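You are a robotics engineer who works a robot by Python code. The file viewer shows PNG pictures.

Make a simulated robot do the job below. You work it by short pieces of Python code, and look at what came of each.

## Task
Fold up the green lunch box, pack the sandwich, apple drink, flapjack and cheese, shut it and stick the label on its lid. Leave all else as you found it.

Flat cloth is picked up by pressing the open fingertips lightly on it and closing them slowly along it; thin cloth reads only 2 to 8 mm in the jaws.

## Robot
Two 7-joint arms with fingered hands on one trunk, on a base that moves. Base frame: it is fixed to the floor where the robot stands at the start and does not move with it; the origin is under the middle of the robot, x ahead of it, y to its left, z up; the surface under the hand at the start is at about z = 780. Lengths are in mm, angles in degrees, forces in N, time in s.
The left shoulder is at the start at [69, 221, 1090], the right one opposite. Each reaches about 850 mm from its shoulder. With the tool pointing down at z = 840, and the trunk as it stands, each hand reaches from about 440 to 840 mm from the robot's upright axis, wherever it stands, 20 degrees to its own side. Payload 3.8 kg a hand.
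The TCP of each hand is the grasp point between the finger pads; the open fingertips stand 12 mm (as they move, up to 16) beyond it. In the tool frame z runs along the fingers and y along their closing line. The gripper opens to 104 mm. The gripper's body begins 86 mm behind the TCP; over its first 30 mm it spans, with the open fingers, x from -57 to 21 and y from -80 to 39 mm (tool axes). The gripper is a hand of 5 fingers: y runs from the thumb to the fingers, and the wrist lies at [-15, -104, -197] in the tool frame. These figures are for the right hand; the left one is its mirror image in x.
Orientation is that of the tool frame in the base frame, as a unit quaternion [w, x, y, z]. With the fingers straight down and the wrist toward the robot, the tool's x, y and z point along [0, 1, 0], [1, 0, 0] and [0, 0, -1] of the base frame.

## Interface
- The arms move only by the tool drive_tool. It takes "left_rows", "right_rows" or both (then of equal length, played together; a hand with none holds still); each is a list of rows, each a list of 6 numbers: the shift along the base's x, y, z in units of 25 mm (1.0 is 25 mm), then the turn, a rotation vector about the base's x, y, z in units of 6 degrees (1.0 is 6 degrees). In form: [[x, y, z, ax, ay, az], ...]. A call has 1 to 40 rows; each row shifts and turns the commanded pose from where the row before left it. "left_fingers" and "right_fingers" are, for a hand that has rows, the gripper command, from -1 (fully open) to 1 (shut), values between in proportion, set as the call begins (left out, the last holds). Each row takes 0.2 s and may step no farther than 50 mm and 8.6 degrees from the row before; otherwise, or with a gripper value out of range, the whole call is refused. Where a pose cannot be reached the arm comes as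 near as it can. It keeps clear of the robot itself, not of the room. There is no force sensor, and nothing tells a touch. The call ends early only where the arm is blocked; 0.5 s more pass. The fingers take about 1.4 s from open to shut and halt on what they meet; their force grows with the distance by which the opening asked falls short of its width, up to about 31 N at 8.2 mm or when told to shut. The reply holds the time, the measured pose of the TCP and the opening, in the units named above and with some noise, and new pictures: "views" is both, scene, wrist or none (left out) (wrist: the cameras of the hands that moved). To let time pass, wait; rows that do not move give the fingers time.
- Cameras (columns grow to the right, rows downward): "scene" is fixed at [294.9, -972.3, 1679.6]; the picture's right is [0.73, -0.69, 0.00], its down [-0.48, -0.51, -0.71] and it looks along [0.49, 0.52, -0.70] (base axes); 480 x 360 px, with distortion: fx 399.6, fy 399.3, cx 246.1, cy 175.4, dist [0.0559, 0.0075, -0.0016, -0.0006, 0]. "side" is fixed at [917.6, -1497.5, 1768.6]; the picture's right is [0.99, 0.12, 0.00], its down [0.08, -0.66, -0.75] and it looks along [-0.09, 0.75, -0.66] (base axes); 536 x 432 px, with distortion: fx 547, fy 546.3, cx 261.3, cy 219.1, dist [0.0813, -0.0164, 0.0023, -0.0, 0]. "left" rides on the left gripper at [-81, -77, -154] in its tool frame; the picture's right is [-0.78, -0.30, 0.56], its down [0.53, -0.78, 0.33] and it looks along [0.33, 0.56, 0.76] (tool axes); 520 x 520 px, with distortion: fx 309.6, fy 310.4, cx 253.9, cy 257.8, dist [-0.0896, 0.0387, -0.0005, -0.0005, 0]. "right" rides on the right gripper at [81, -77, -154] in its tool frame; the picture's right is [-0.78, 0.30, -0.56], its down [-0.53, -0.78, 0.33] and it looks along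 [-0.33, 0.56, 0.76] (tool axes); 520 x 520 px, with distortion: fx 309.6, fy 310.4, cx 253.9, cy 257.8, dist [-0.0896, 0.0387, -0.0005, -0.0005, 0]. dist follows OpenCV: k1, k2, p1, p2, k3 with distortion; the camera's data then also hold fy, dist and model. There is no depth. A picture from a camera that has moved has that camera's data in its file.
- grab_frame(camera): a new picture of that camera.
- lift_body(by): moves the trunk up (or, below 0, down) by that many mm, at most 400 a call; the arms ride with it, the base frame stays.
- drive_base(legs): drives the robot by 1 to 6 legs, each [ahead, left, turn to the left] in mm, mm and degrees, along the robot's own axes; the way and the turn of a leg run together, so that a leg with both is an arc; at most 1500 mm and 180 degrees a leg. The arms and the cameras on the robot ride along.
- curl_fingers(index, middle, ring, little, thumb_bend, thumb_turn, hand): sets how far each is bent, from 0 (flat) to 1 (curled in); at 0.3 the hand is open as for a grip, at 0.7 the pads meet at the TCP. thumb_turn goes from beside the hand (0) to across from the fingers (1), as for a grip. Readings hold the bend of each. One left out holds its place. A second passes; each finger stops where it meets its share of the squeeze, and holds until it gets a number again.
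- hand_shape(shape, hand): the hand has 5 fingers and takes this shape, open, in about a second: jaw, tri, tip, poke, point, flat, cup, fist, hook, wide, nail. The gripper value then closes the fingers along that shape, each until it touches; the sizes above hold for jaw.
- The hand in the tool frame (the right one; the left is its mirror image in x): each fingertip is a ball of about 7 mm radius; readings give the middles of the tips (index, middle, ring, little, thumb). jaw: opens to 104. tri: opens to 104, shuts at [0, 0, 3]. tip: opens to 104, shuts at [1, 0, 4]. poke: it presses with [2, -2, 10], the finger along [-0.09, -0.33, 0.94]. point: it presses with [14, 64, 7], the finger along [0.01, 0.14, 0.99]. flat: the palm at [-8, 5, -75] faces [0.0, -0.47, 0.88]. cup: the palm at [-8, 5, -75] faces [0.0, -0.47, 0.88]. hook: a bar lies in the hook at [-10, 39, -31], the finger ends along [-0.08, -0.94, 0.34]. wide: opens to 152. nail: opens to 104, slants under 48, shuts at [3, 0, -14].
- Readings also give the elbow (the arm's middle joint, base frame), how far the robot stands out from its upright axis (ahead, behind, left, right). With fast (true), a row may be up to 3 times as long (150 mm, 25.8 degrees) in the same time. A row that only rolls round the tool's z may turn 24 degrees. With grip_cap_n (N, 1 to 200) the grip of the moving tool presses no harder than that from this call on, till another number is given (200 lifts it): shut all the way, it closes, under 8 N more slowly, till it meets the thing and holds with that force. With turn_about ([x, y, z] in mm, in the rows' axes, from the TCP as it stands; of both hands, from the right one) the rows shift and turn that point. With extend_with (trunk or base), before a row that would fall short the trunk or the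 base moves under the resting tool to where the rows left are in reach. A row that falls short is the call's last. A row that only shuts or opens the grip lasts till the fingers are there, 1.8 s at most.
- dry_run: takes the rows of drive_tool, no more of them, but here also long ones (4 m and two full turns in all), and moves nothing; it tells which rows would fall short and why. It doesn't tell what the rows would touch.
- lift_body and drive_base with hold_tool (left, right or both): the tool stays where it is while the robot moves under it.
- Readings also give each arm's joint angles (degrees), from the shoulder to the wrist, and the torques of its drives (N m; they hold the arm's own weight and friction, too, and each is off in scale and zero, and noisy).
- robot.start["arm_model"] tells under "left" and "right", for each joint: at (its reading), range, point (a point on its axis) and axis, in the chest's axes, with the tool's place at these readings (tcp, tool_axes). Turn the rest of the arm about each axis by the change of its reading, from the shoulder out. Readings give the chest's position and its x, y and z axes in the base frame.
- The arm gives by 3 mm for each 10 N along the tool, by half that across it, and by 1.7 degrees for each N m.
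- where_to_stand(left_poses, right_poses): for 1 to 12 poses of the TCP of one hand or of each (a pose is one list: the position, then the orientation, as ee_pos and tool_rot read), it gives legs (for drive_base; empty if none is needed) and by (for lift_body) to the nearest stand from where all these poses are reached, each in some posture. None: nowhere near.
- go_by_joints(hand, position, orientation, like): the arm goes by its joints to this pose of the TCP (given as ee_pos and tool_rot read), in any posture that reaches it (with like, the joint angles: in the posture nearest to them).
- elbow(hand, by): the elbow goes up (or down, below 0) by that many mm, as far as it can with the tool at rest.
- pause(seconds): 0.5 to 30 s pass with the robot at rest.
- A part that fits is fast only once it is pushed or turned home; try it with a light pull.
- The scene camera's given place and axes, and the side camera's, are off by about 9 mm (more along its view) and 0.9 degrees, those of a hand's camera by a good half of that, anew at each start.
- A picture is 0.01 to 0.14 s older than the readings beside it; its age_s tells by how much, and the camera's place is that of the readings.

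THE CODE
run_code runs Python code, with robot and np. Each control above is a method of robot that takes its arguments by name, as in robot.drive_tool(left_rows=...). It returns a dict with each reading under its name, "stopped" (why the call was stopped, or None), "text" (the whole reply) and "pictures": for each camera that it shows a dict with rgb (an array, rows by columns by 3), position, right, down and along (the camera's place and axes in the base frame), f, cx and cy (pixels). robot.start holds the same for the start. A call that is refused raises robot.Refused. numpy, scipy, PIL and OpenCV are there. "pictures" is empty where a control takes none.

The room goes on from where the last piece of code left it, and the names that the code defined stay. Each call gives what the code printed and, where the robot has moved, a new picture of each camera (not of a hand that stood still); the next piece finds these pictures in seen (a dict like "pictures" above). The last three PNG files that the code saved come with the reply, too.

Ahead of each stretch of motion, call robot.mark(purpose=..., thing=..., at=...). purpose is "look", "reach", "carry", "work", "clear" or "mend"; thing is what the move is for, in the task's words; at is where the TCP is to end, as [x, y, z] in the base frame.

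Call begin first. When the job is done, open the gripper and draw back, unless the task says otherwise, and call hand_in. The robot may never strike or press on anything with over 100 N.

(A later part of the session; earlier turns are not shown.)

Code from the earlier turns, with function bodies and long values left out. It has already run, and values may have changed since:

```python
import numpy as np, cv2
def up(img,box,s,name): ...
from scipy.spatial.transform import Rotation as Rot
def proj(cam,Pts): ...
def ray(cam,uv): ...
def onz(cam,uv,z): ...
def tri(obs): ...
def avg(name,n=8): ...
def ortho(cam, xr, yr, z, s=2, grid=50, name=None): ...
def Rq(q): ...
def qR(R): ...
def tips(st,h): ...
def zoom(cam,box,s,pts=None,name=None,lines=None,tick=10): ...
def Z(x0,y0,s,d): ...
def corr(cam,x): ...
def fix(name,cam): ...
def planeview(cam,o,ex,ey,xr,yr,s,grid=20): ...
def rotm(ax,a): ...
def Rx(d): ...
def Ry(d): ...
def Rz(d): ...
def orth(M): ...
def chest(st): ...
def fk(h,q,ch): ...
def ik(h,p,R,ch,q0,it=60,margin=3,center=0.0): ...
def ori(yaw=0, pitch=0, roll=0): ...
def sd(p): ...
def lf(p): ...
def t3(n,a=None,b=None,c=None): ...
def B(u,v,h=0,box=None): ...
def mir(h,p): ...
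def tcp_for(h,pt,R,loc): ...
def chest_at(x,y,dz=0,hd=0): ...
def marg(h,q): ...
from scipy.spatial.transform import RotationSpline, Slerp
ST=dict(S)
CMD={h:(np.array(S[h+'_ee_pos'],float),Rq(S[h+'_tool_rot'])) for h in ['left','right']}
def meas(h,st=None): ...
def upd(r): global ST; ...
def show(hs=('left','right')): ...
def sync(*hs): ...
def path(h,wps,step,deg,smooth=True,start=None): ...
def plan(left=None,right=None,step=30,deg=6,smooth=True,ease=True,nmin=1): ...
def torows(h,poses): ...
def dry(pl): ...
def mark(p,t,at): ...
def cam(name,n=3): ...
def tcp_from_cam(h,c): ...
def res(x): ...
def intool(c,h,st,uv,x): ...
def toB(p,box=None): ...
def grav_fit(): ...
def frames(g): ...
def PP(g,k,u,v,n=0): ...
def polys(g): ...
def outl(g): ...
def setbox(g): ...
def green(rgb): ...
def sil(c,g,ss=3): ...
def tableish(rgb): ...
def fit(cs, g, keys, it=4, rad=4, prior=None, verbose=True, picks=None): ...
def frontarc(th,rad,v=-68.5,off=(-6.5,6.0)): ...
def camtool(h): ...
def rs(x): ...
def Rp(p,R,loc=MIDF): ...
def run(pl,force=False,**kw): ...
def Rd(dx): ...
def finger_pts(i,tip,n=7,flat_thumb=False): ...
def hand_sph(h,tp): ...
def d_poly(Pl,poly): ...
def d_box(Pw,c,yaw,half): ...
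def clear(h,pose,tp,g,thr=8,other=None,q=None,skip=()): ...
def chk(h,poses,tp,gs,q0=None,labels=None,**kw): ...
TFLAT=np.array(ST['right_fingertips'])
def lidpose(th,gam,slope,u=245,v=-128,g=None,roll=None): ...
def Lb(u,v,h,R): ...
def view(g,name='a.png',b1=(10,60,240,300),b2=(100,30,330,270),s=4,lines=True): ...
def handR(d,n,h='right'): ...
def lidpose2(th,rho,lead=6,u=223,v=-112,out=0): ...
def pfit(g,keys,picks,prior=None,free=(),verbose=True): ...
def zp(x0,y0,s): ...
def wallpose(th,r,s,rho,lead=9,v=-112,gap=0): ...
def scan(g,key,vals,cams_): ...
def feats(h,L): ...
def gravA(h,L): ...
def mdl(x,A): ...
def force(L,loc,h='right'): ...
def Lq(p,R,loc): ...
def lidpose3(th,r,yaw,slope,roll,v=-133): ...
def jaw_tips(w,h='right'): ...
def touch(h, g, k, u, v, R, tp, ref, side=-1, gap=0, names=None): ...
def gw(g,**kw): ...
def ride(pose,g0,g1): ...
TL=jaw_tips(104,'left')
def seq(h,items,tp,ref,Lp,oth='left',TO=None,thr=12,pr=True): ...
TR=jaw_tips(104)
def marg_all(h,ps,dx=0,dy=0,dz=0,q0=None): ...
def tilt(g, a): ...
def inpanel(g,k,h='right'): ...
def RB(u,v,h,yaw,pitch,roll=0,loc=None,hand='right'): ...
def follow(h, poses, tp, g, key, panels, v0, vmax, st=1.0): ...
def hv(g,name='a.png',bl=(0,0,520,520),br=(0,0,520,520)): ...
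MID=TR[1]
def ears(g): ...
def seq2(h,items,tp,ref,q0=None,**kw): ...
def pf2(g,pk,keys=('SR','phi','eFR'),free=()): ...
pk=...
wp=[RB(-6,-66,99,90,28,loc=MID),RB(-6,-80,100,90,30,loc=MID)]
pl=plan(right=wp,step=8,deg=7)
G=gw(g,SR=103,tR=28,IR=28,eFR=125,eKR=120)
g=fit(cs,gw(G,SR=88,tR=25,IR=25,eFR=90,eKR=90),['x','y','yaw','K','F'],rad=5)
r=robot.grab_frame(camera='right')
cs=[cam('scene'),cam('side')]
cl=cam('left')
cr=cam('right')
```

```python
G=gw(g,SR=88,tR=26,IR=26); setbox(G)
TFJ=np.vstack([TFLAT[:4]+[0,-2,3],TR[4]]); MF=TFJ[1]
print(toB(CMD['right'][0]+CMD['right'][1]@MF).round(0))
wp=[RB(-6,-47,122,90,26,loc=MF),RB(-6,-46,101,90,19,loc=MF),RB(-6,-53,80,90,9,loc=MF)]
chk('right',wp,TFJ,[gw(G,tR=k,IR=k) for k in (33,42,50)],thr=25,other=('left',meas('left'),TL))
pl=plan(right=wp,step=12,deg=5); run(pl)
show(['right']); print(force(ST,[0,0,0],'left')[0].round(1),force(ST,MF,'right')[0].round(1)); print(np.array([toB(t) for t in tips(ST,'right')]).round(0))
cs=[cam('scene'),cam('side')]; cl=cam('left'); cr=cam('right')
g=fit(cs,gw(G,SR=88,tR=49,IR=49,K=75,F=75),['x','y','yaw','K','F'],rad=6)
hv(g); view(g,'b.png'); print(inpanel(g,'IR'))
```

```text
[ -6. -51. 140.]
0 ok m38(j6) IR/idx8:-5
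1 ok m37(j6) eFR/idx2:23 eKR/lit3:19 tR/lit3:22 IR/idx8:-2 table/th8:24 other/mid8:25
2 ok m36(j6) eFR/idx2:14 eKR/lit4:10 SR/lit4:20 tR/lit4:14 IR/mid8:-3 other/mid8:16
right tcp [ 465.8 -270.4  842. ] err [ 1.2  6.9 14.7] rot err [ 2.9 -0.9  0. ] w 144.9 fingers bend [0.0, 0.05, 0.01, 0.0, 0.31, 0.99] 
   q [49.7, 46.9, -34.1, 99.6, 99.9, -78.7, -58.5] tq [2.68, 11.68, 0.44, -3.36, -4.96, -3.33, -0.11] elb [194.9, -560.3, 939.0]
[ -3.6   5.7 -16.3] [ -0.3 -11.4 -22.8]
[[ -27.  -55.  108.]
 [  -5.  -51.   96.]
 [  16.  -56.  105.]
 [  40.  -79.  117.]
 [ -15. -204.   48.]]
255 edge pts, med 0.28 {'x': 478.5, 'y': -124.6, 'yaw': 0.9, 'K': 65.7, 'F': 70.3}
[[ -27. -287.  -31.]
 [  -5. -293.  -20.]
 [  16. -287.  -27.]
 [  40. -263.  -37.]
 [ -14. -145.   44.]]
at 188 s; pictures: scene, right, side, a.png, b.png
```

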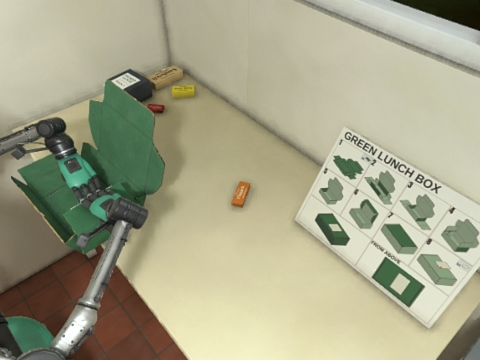

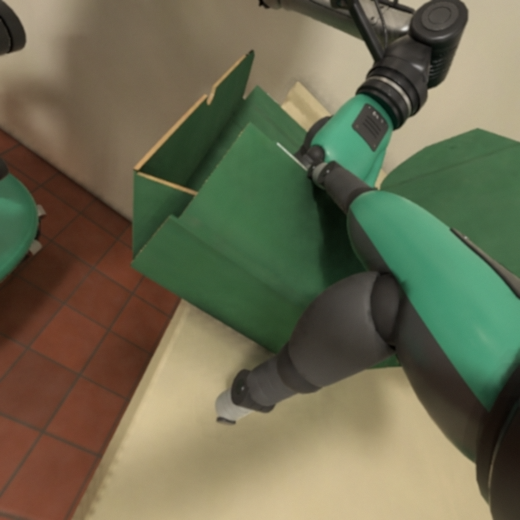

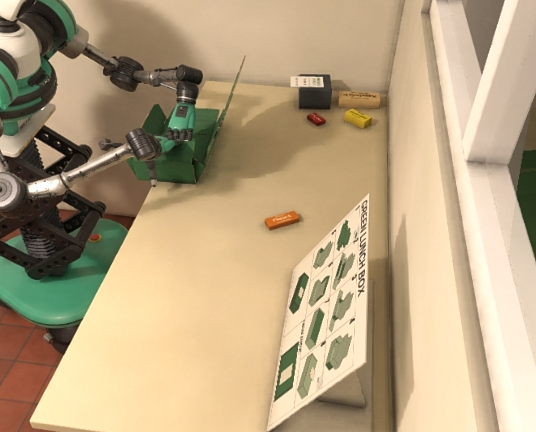

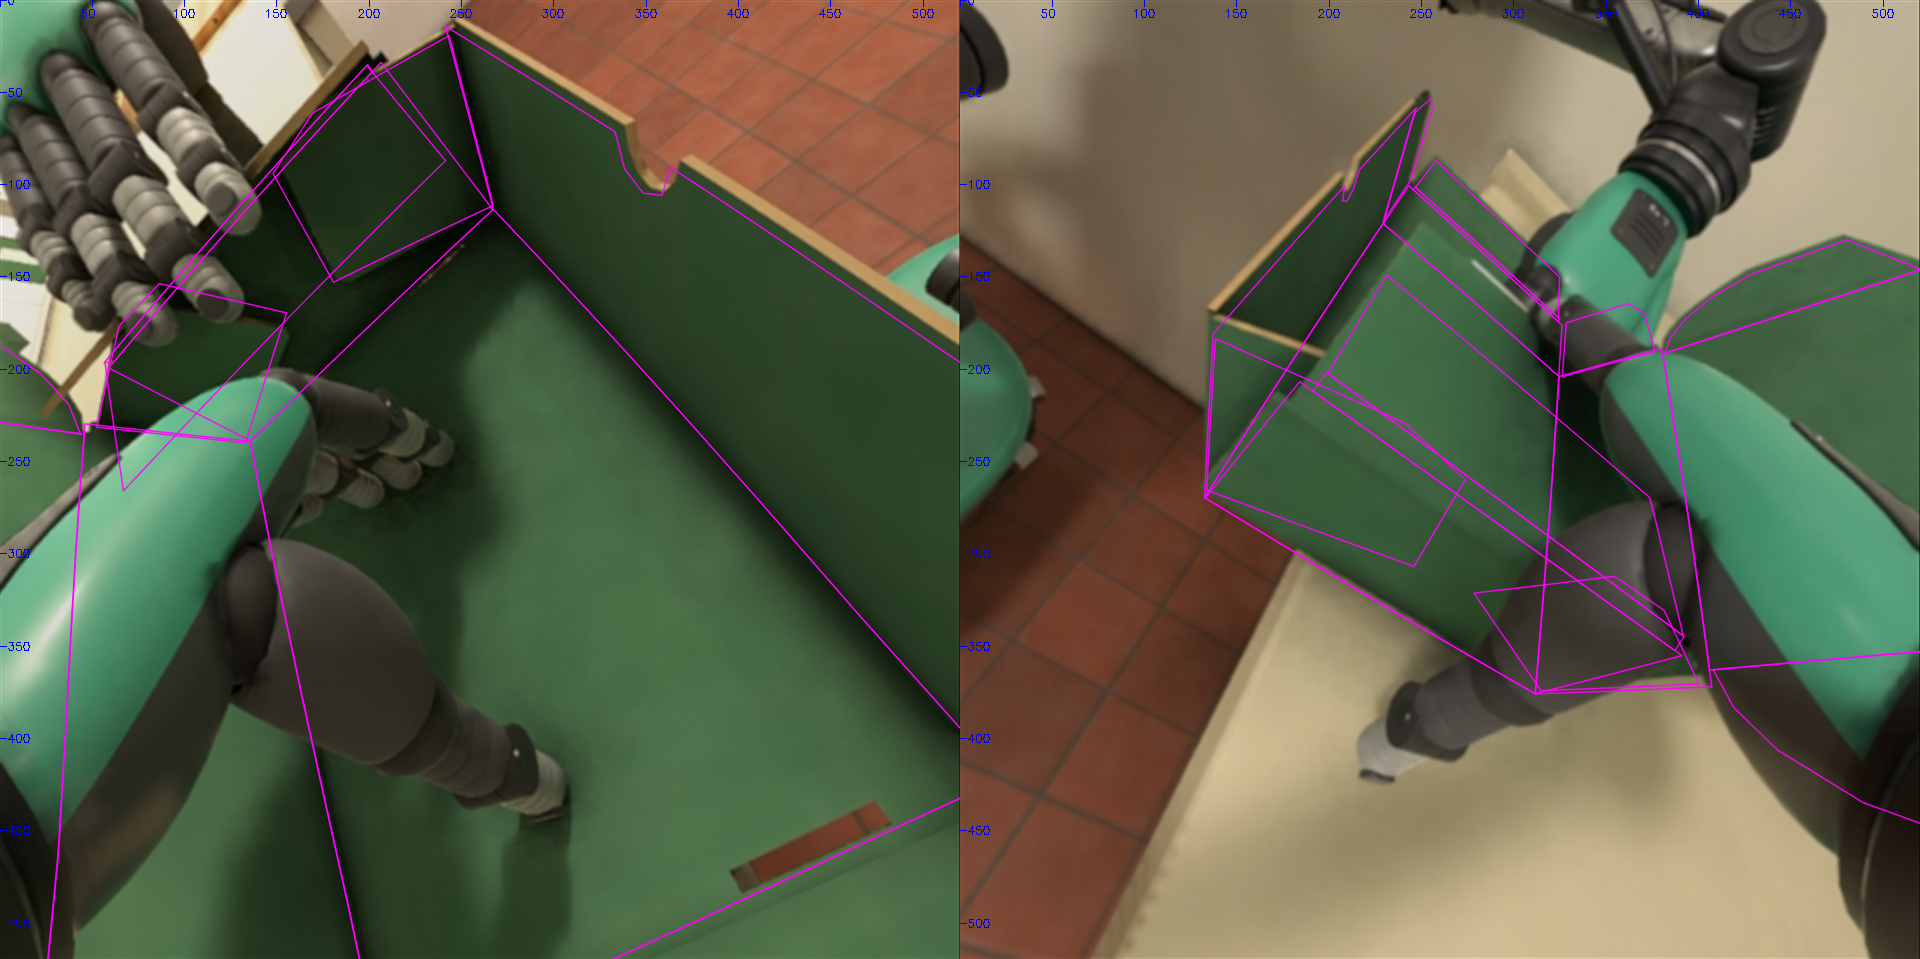

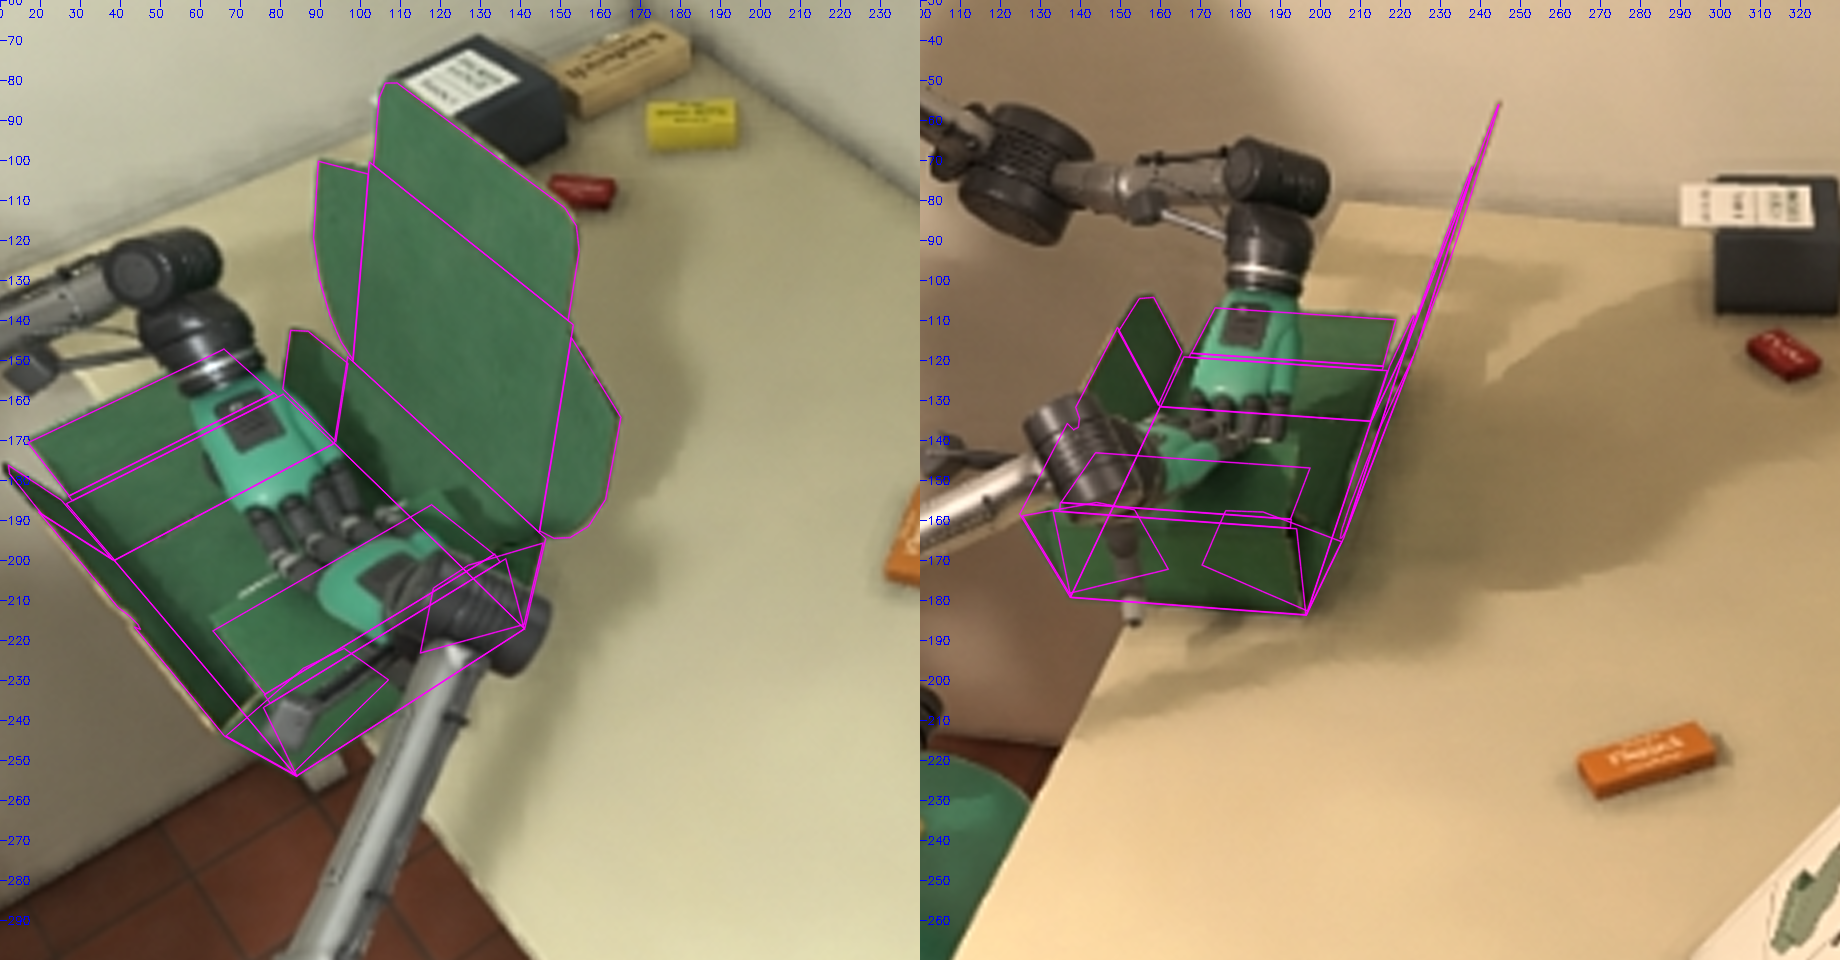

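```python
pk=[(cr,'IR',(-80.2,-293,-1.2),(250,123)),(cr,'SR',(-87.5,-209.5,-1.2),(170,214)),(cr,'SR',(-87.5,-130.6,-1.2),(133,262)),(cl,'IR',(-80.2,-293,1.2),(199,26)),(cl,'IR',(80.2,-293,1.2),(25,226)),(cl,'eFR',(-91.5,-211.5,1.2),(184,154))]
G=pf2(gw(g,eFR=92,eKR=95,SR=80,tR=42,IR=42),pk,free=(cr,cl)); setbox(G)
mark('mend','green lunch box',CMD['right'][0]+[0,4,11])
pl=plan(right=[RB(-6,-50,92,90,11,loc=MF)],step=8,deg=5); run(pl)
show(['right']); print(force(ST,[0,0,0],'left')[0].round(1),force(ST,MF,'right')[0].round(1))
TFR=(np.array(tips(ST,'right'))-meas('right')[0])@meas('right')[1]
LREF=np.array([-19,59,3.])
def LB(u,v,h,yaw,pitch,roll=0,loc=None): return RB(u,v,h,yaw,pitch,roll,loc=loc,hand='left')
print(toB(CMD['left'][0]+CMD['left'][1]@mir('left',LREF)).round(0))
wl=[LB(8,-16,30,-90,0),LB(-10,0,80,-88,2),LB(-70,-4,104,-82,6),LB(-140,-14,92,-76,8),LB(-156,-20,48,-74,8)]
pl=plan(left=wl,step=28,deg=6)
chk('left',pl['left'],TL,G,thr=16,other=('right',meas('right'),TFR))
itF=[(gw(G,F=th),'F',-87.8-40,-20,(-74+G['yaw'],8,0)) for th in (70,80,91)]
psF,_=seq('left',itF,TL,LREF,meas('right'),oth='right',TO=TFR,thr=20)
for p,R in psF: print(toB(p+R@mir('left',LREF)).round(0))
```

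```text
{'SR': np.float64(77.7), 'phi': np.float64(86.2), 'eFR': np.float64(96.1)} [ 0.2  5.3 -0.4 -0.3  3.3  0.8] [1.3 1.8 1.2 0.7 0.3 0.1]
right tcp [ 464.3 -271.7  844.2] err [0.3 2.3 8.4] rot err [ 1.5 -0.1 -0.1] w 138.3 fingers bend [0.05, 0.03, 0.05, 0.01, 0.31, 0.99] 
   q [49.5, 47.1, -33.4, 99.7, 100.8, -79.2, -57.8] tq [6.8, 8.1, 2.7, -0.45, -2.68, -1.91, -0.18] elb [196.1, -559.1, 939.3]
[ -4.3   7.3 -16.4] [ -1.3  -6.4 -14.2]
[ 10. -26.  -0.]
0 ok m29(j6) base/mid8:1 table/mid8:4
1 ok m32(j6) 
2 ok m34(j6) 
3 ok m35(j4) 
4 ok m28(j4) 
5 ok m21(j4) 
6 ok m14(j4) F/th8:10
7 ok m7(j4) 
8 ok m1(j4) 
9 SHORT 6 2 m1(j4) 
10 SHORT 8 2 m1(j4) F/lit8:13
11 SHORT 8 2 m1(j4) F/lit8:13
F 70 (-73.13190310106147, 8, 0) ok m2(j4) F/lit4:2
F 80 (-73.13190310106147, 8, 0) ok m3(j4) F/lit7:2
F 91 (-73.13190310106147, 8, 0) ok m5(j4) F/lit8:0
[-143.  -20.   24.]
[-130.  -20.   35.]
[-117.  -20.   42.]
at 189 s; pictures: scene, right, left, side
```

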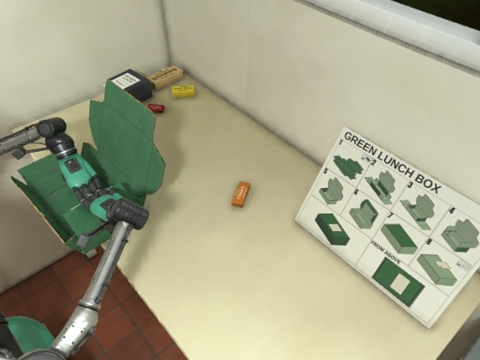

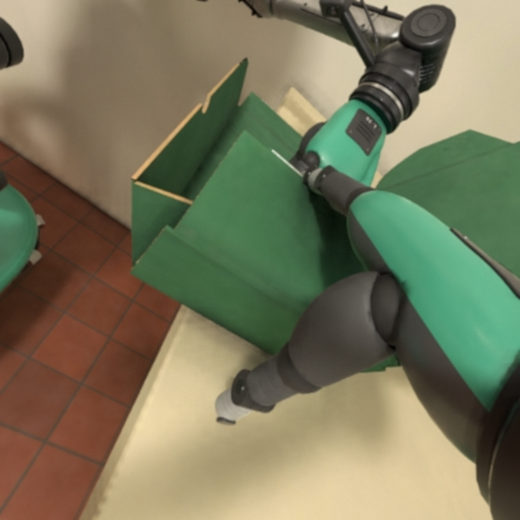

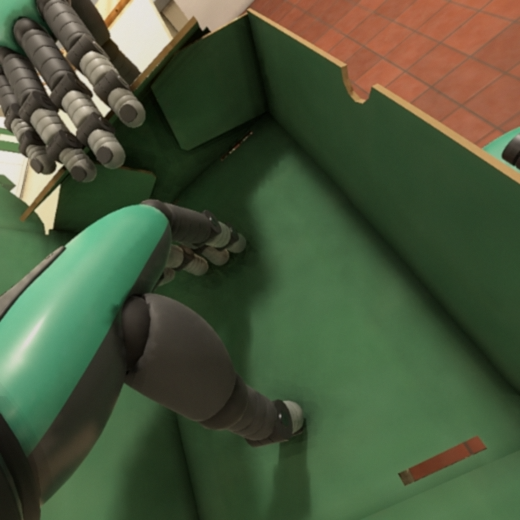

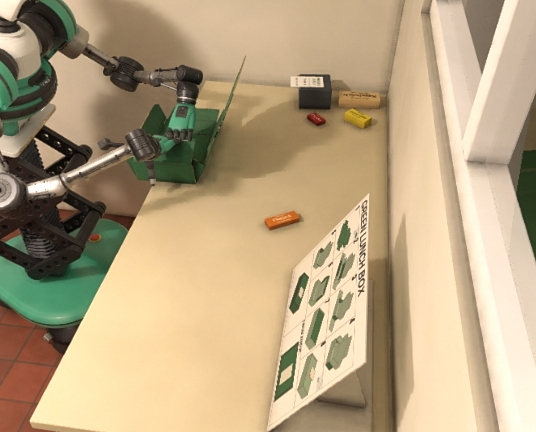

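```python
THT=np.array([0.4,-59,1.6])
RL=CMD['left'][1]
wl=[(CMD['left'][0]+[0,10,34],RL),LB(-25,72,88,-66,0,loc=THT),LB(-90,35,102,-30,0,loc=THT),LB(-130,8,84,-6,0,loc=THT),LB(-126,4,50,0,0,loc=THT)]
wr=[RB(-6,-47,102,90,13,loc=MF)]
pl=plan(left=wl,step=28,deg=7)
chk('left',pl['left'],TL,G,thr=16,other=('right',meas('right'),TFR))
wpush=[LB(-97.5,4,52,0,0,loc=THT)]
chk('left',wpush,TL,gw(G,F=90),thr=25,other=('right',meas('right'),TFR)); dry(pl)
```

```text
0 ok m27(j6) base/mid8:3 table/mid8:6
1 ok m30(j6) 
2 ok m34(j6) 
3 ok m38(j6) other/idx5:11
4 ok m39(j4) other/idx6:6
5 ok m36(j4) other/idx6:8
6 ok m33(j4) other/idx7:7
7 ok m30(j4) other/idx7:7
8 ok m26(j4) other/idx7:9
9 ok m23(j4) other/idx7:11
10 ok m20(j4) other/idx8:11
11 ok m18(j4) other/idx8:11
12 ok m15(j4) other/idx7:13
13 ok m14(j4) F/th8:13
14 ok m14(j4) F/th8:11
15 ok m15(j4) F/th8:8
16 ok m16(j4) F/th6:6
0 ok m7(j6) F/th8:1
dry: every row is in reach
left fingertips at the last pose, as now bent (base frame): [[471.0, -128.0, 828.0], [472.0, -111.0, 827.0], [471.0, -94.0, 831.0], [468.0, -79.0, 849.0], [354.0, -124.0, 829.0]]
at 191 s; pictures: scene, left, side
```

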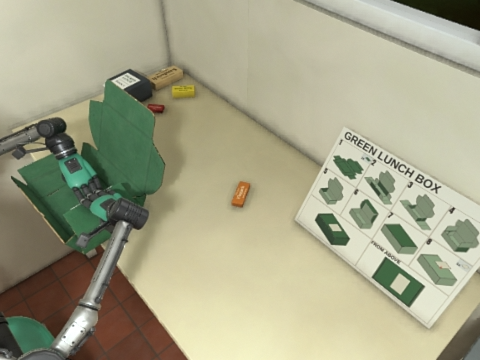

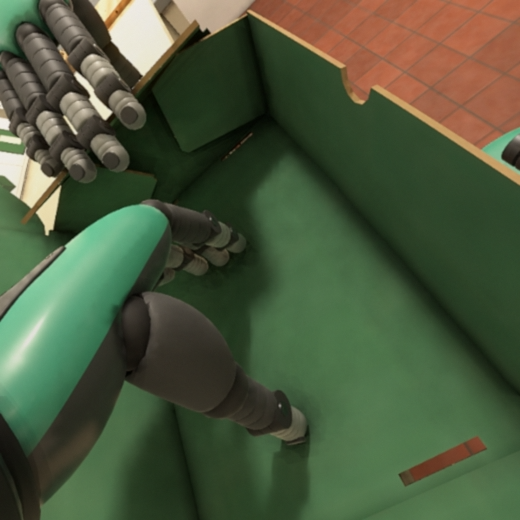

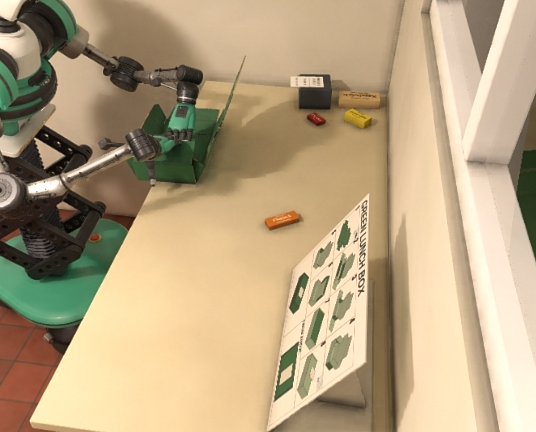

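```python
wl=[(CMD['left'][0]+[0,14,34],RL),LB(-25,90,88,-66,0,loc=THT),LB(-90,54,102,-32,0,loc=THT),LB(-130,26,84,-10,0,loc=THT),LB(-126,20,50,-4,0,loc=THT)]
pl=plan(left=wl,step=30,deg=7.5)
pl['left']=[CMD['left']]+pl['left']; pl['right']=[wr[0]]*len(pl['left'])
mark('reach','green lunch box',pl['left'][-1][0]); run(pl)
print(force(ST,[0,0,0],'left')[0].round(1),force(ST,MF,'right')[0].round(1)); show(['left'])
cs=[cam('scene'),cam('side')]; cl=cam('left'); cr=cam('right')
g=fit(cs,G,['x','y','yaw','K','F'],rad=6)
hv(g); view(g,'b.png'); print(inpanel(g,'F','left'))
```

```text
[ 0.5 -0.5 -0.2] [ 0.2 -0.3 -1.5]
left tcp [ 413.6 -111.5  831.1] err [ 2.5 -2.1  0.2] rot err [-0.1 -0.1 -0.3] w 93.4 jaw bend [0.32, 0.31, 0.3, 0.32, 0.36, 0.98] 
   q [40.0, 19.9, -48.2, 129.0, 7.7, -106.4, 50.7] tq [10.47, -2.27, 3.8, 4.54, -0.58, 0.58, 0.0] elb [196.7, 162.7, 850.4]
287 edge pts, med 0.53 {'x': 474.9, 'y': -124.3, 'yaw': 0.6, 'K': 65.0, 'F': 82.0}
[[-123.    3.   90.]
 [-122.   20.   92.]
 [-125.   37.   93.]
 [-143.   52.   95.]
 [-140.   20.  -25.]]
at 195 s; pictures: scene, right, left, side, a.png, b.png
```

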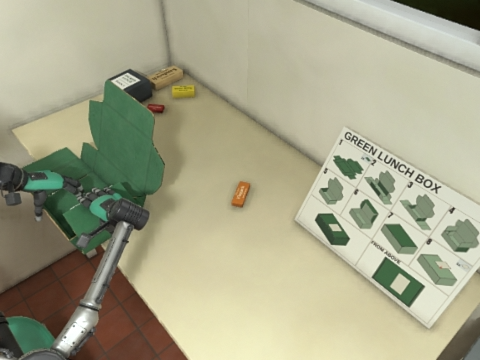

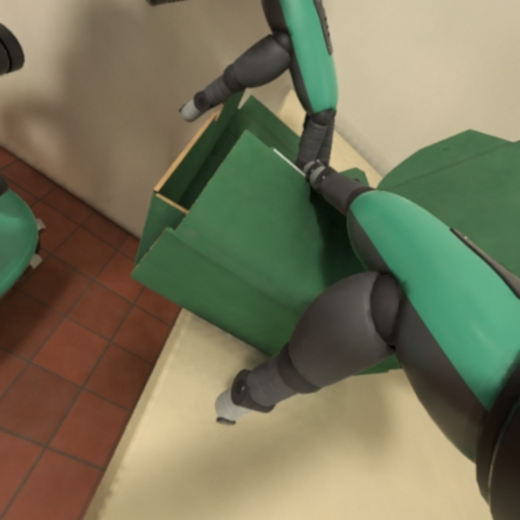

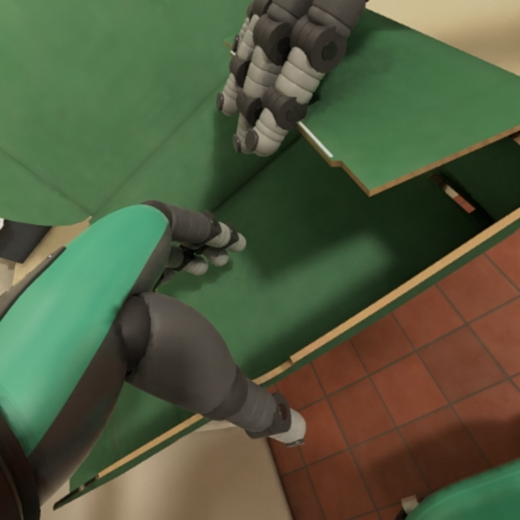

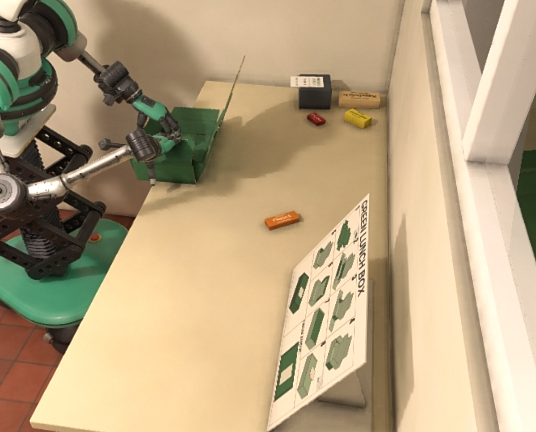

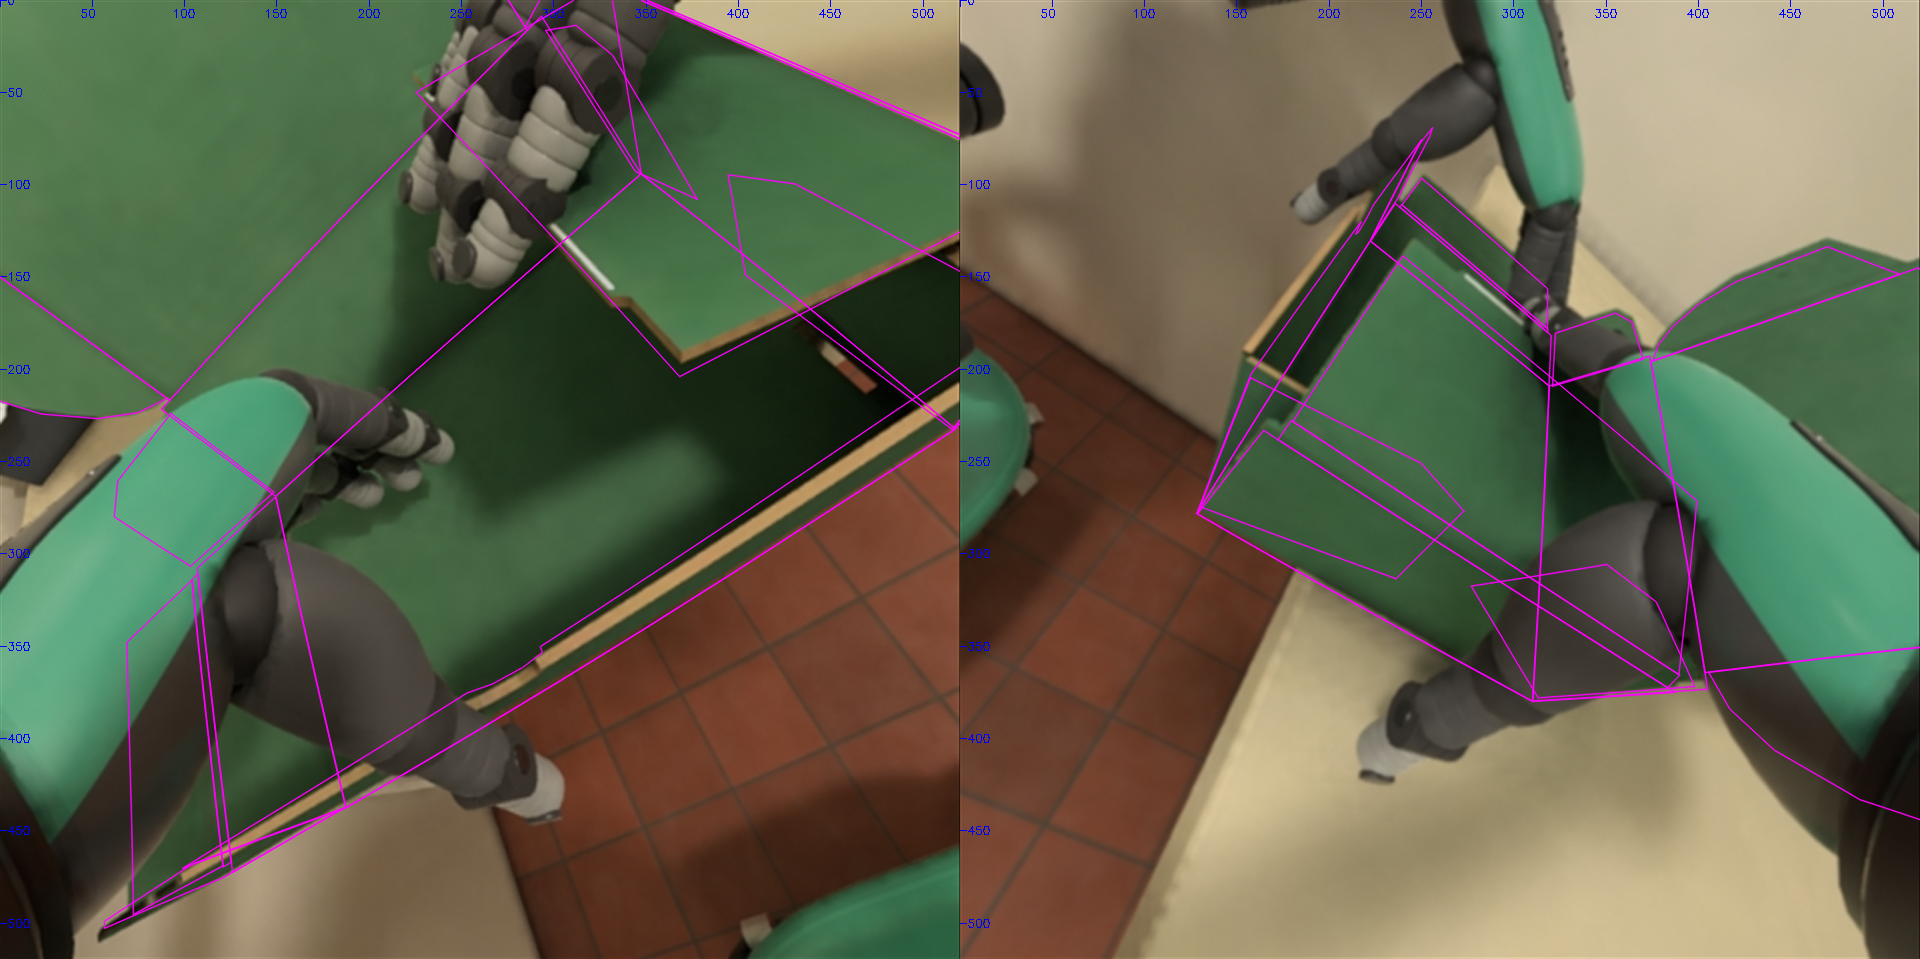

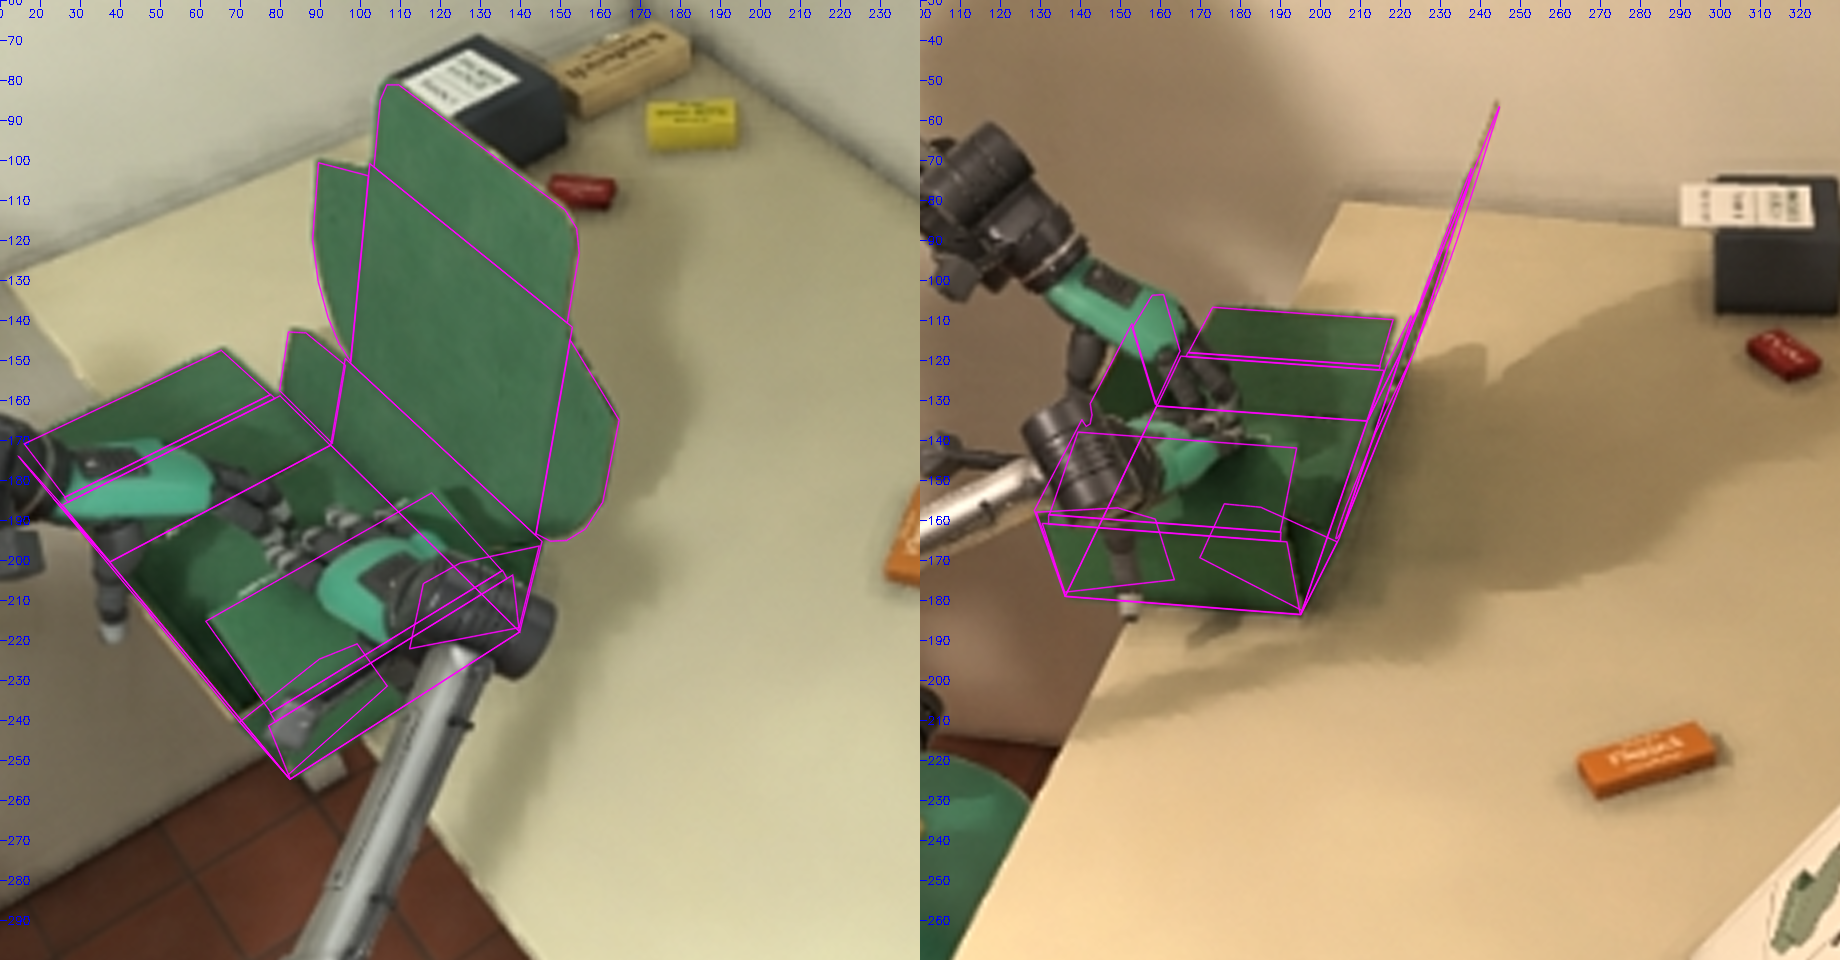

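```python
G=gw(G,F=79,x=478.3,K=65.5); setbox(G)
def Rzy(z,y):
    z=np.array(z,float); z/=np.linalg.norm(z); y=np.array(y,float); y=y-z*(y@z); y/=np.linalg.norm(y); return np.column_stack([np.cross(y,z),y,z])
def flap_pose(g,ub=258,v=150,dn=22,back=0,off=0):
    Rk,tk=frames(g)['lid']; z=-Rk[:,1]*np.cos(np.radians(dn))-Rk[:,0]*np.sin(np.radians(dn)); R=Rzy(z,-Rk[:,2])
    return (PP(g,'lid',ub,v,off)-back*z,R)
pA=flap_pose(G); pB=flap_pose(G,back=70)
R1=CMD['left'][1]; sl=Slerp([0,1],Rot.from_matrix([R1,pB[1]]))
wl=[(CMD['left'][0]+[-3,8,52],R1),(B(-10,130,165),sl(0.4).as_matrix()),(B(95,232,195),sl(0.85).as_matrix()),pB,pA]
pl=plan(left=wl,step=36,deg=7.5); print(len(pl['left']))
chk('left',pl['left'],TL,G,thr=16,other=('right',meas('right'),TFR))
pk_=[flap_pose(gw(G,K=k)) for k in (73,81,89)]
chk('left',pk_,jaw_tips(3,'left'),[gw(G,K=k) for k in (73,81,89)],thr=16,other=('right',meas('right'),TFR))
for k in (80,89): print(clear('right',meas('right'),TFR,gw(G,K=k),thr=30,q=np.array(ST['right_joint angles']),skip=('IR','tR','SR')))
dry(pl)
```

```text
15
0 ok m5(j6) 
1 ok m3(j6) 
2 ok m9(j4) 
3 ok m10(j4) 
4 ok m13(j4) 
5 ok m18(j4) 
6 ok m24(j4) 
7 ok m32(j4) wallL/elbow:14
8 ok m41(j4) 
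9 ok m49(j6) 
10 ok m47(j6) 
11 ok m45(j6) 
12 ok m47(j6) 
13 ok m50(j6) 
14 ok m52(j6) 
0 ok m36(j6) lid/idx8:14 dL/idx8:-0
1 ok m43(j6) lid/idx8:14 dL/idx8:-0
2 ok m40(j4) lid/idx8:14 dL/idx8:-0


dry: every row is in reach
left fingertips at the last pose, as now bent (base frame): [[686.0, 22.0, 922.0], [681.0, 27.0, 906.0], [676.0, 37.0, 893.0], [670.0, 59.0, 887.0], [574.0, 24.0, 958.0]]
at 195 s; pictures: scene, side
```

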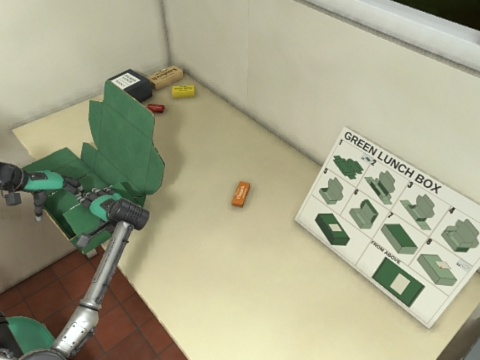

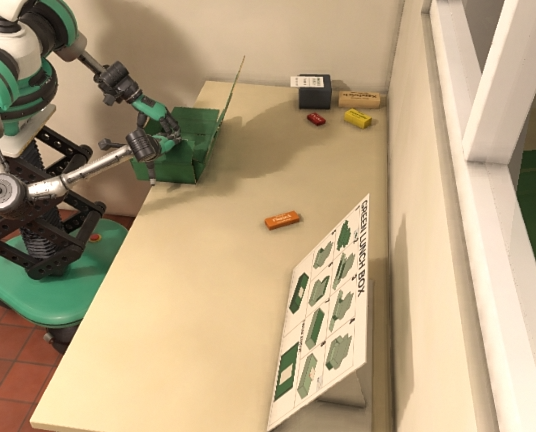

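```python
def elb(h,poses,center=0.1):
    q=np.array(ST[h+'_joint angles'],float); o=[]
    for p,R in poses:
        q,ep,er,pts=ik(h,p,R,chest(ST),q,margin=1,center=center); o.append('%.0f/%.0f(m%d)'%(pts[3][1],pts[3][2],marg(h,q)[0]))
    return ' '.join(o)
for dn,w2,w3 in ((22,(0.45,(25,90,160)),(0.9,(90,215,190))),(40,(0.5,(20,100,170)),(0.9,(85,205,215)))):
    pA=flap_pose(G,dn=dn,ub=262); pB=flap_pose(G,back=62,dn=dn,ub=262); sl=Slerp([0,1],Rot.from_matrix([R1,pB[1]]))
    wl=[(CMD['left'][0]+[2,8,52],sl(0.08).as_matrix()),(B(*w2[1]),sl(w2[0]).as_matrix()),(B(*w3[1]),sl(w3[0]).as_matrix()),pB,pA]
    pl=plan(left=wl,step=36,deg=7.5); print(dn,len(pl['left']),elb('left',pl['left'])); print(elb('left',pl['left'],0))
    print([clear('left',p,TL,G,thr=12,other=('right',meas('right'),TFR)) for p in pl['left']])
```

```text
22 15 176/866(m6) 200/898(m6) 237/934(m11) 269/962(m15) 289/980(m21) 304/989(m26) 320/996(m31) 332/1002(m36) 337/1002(m42) 333/994(m49) 317/982(m48) 287/977(m46) 274/973(m46) 268/961(m49) 264/952(m51)
161/852(m5) 155/857(m2) 154/856(m3) 154/858(m5) 154/861(m7) 154/864(m9) 158/867(m10) 165/871(m10) 171/877(m9) 173/883(m10) 169/894(m13) 166/918(m17) 161/922(m20) 145/907(m22) 134/897(m23)
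['', '', '', '', '', '', '', '', '', '', 'dL/idx8:12', '', '', '', '']
40 14 175/867(m6) 198/902(m5) 238/944(m12) 271/978(m17) 293/999(m23) 308/1013(m29) 322/1024(m35) 330/1032(m40) 328/1032(m40) 312/1030(m39) 281/1031(m38) 268/1030(m39) 267/1017(m43) 269/1008(m45)
160/853(m5) 153/859(m1) 154/862(m1) 156/867(m2) 157/874(m3) 160/881(m3) 167/891(m3) 176/904(m2) 180/917(m2) 177/932(m6) 171/959(m12) 166/966(m15) 154/945(m16) 146/928(m17)
['', '', '', '', '', '', '', '', '', 'dL/idx8:1', '', '', '', 'dL/palm:10']
at 195 s; pictures: none, as the robot has not moved
```

```python
dn=22; pA=flap_pose(G,dn=dn,ub=262); pB=flap_pose(G,back=62,dn=dn,ub=262); sl=Slerp([0,1],Rot.from_matrix([R1,pB[1]]))
wl=[(CMD['left'][0]+[0,8,52],sl(0.08).as_matrix()),(B(22,95,160),sl(0.45).as_matrix()),(B(86,220,190),sl(0.9).as_matrix()),pB,pA]
pl=plan(left=wl,step=36,deg=7.5)
mark('reach','green lunch box',pA[0]); run({'left':pl['left'][:7]}); print(ST['left_elbow'])
assert ST['left_elbow'][1]<320
run({'left':pl['left'][7:]}); show(['left'])
cs=[cam('scene'),cam('side')]; cl=cam('left'); cr=cam('right')
g=fit(cs,G,['x','y','yaw','K','F'],rad=4)
hv(g); view(g,'b.png'); print(inpanel(g,'lid','left'))
```

```text
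[213.2, 177.7, 870.2]
left tcp [630.5  22.4 942.5] err [ 0.2 -5.3  0.8] rot err [-0.1 -0.3  0.1] w 93.8 jaw bend [0.32, 0.3, 0.3, 0.31, 0.35, 0.97] 
   q [53.1, 13.6, 5.7, 77.6, 60.8, -86.9, 41.6] tq [17.31, 2.47, 1.6, 6.24, 0.97, 0.58, -0.11] elb [255.3, 156.6, 896.2]
335 edge pts, med 0.27 {'x': 475.1, 'y': -124.7, 'yaw': 0.6, 'K': 65.4, 'F': 82.4}
[[269. 141. -60.]
 [253. 147. -61.]
 [238. 156. -60.]
 [231. 179. -59.]
 [263. 144.  57.]]
at 202 s; pictures: scene, right, left, side, a.png, b.png
```

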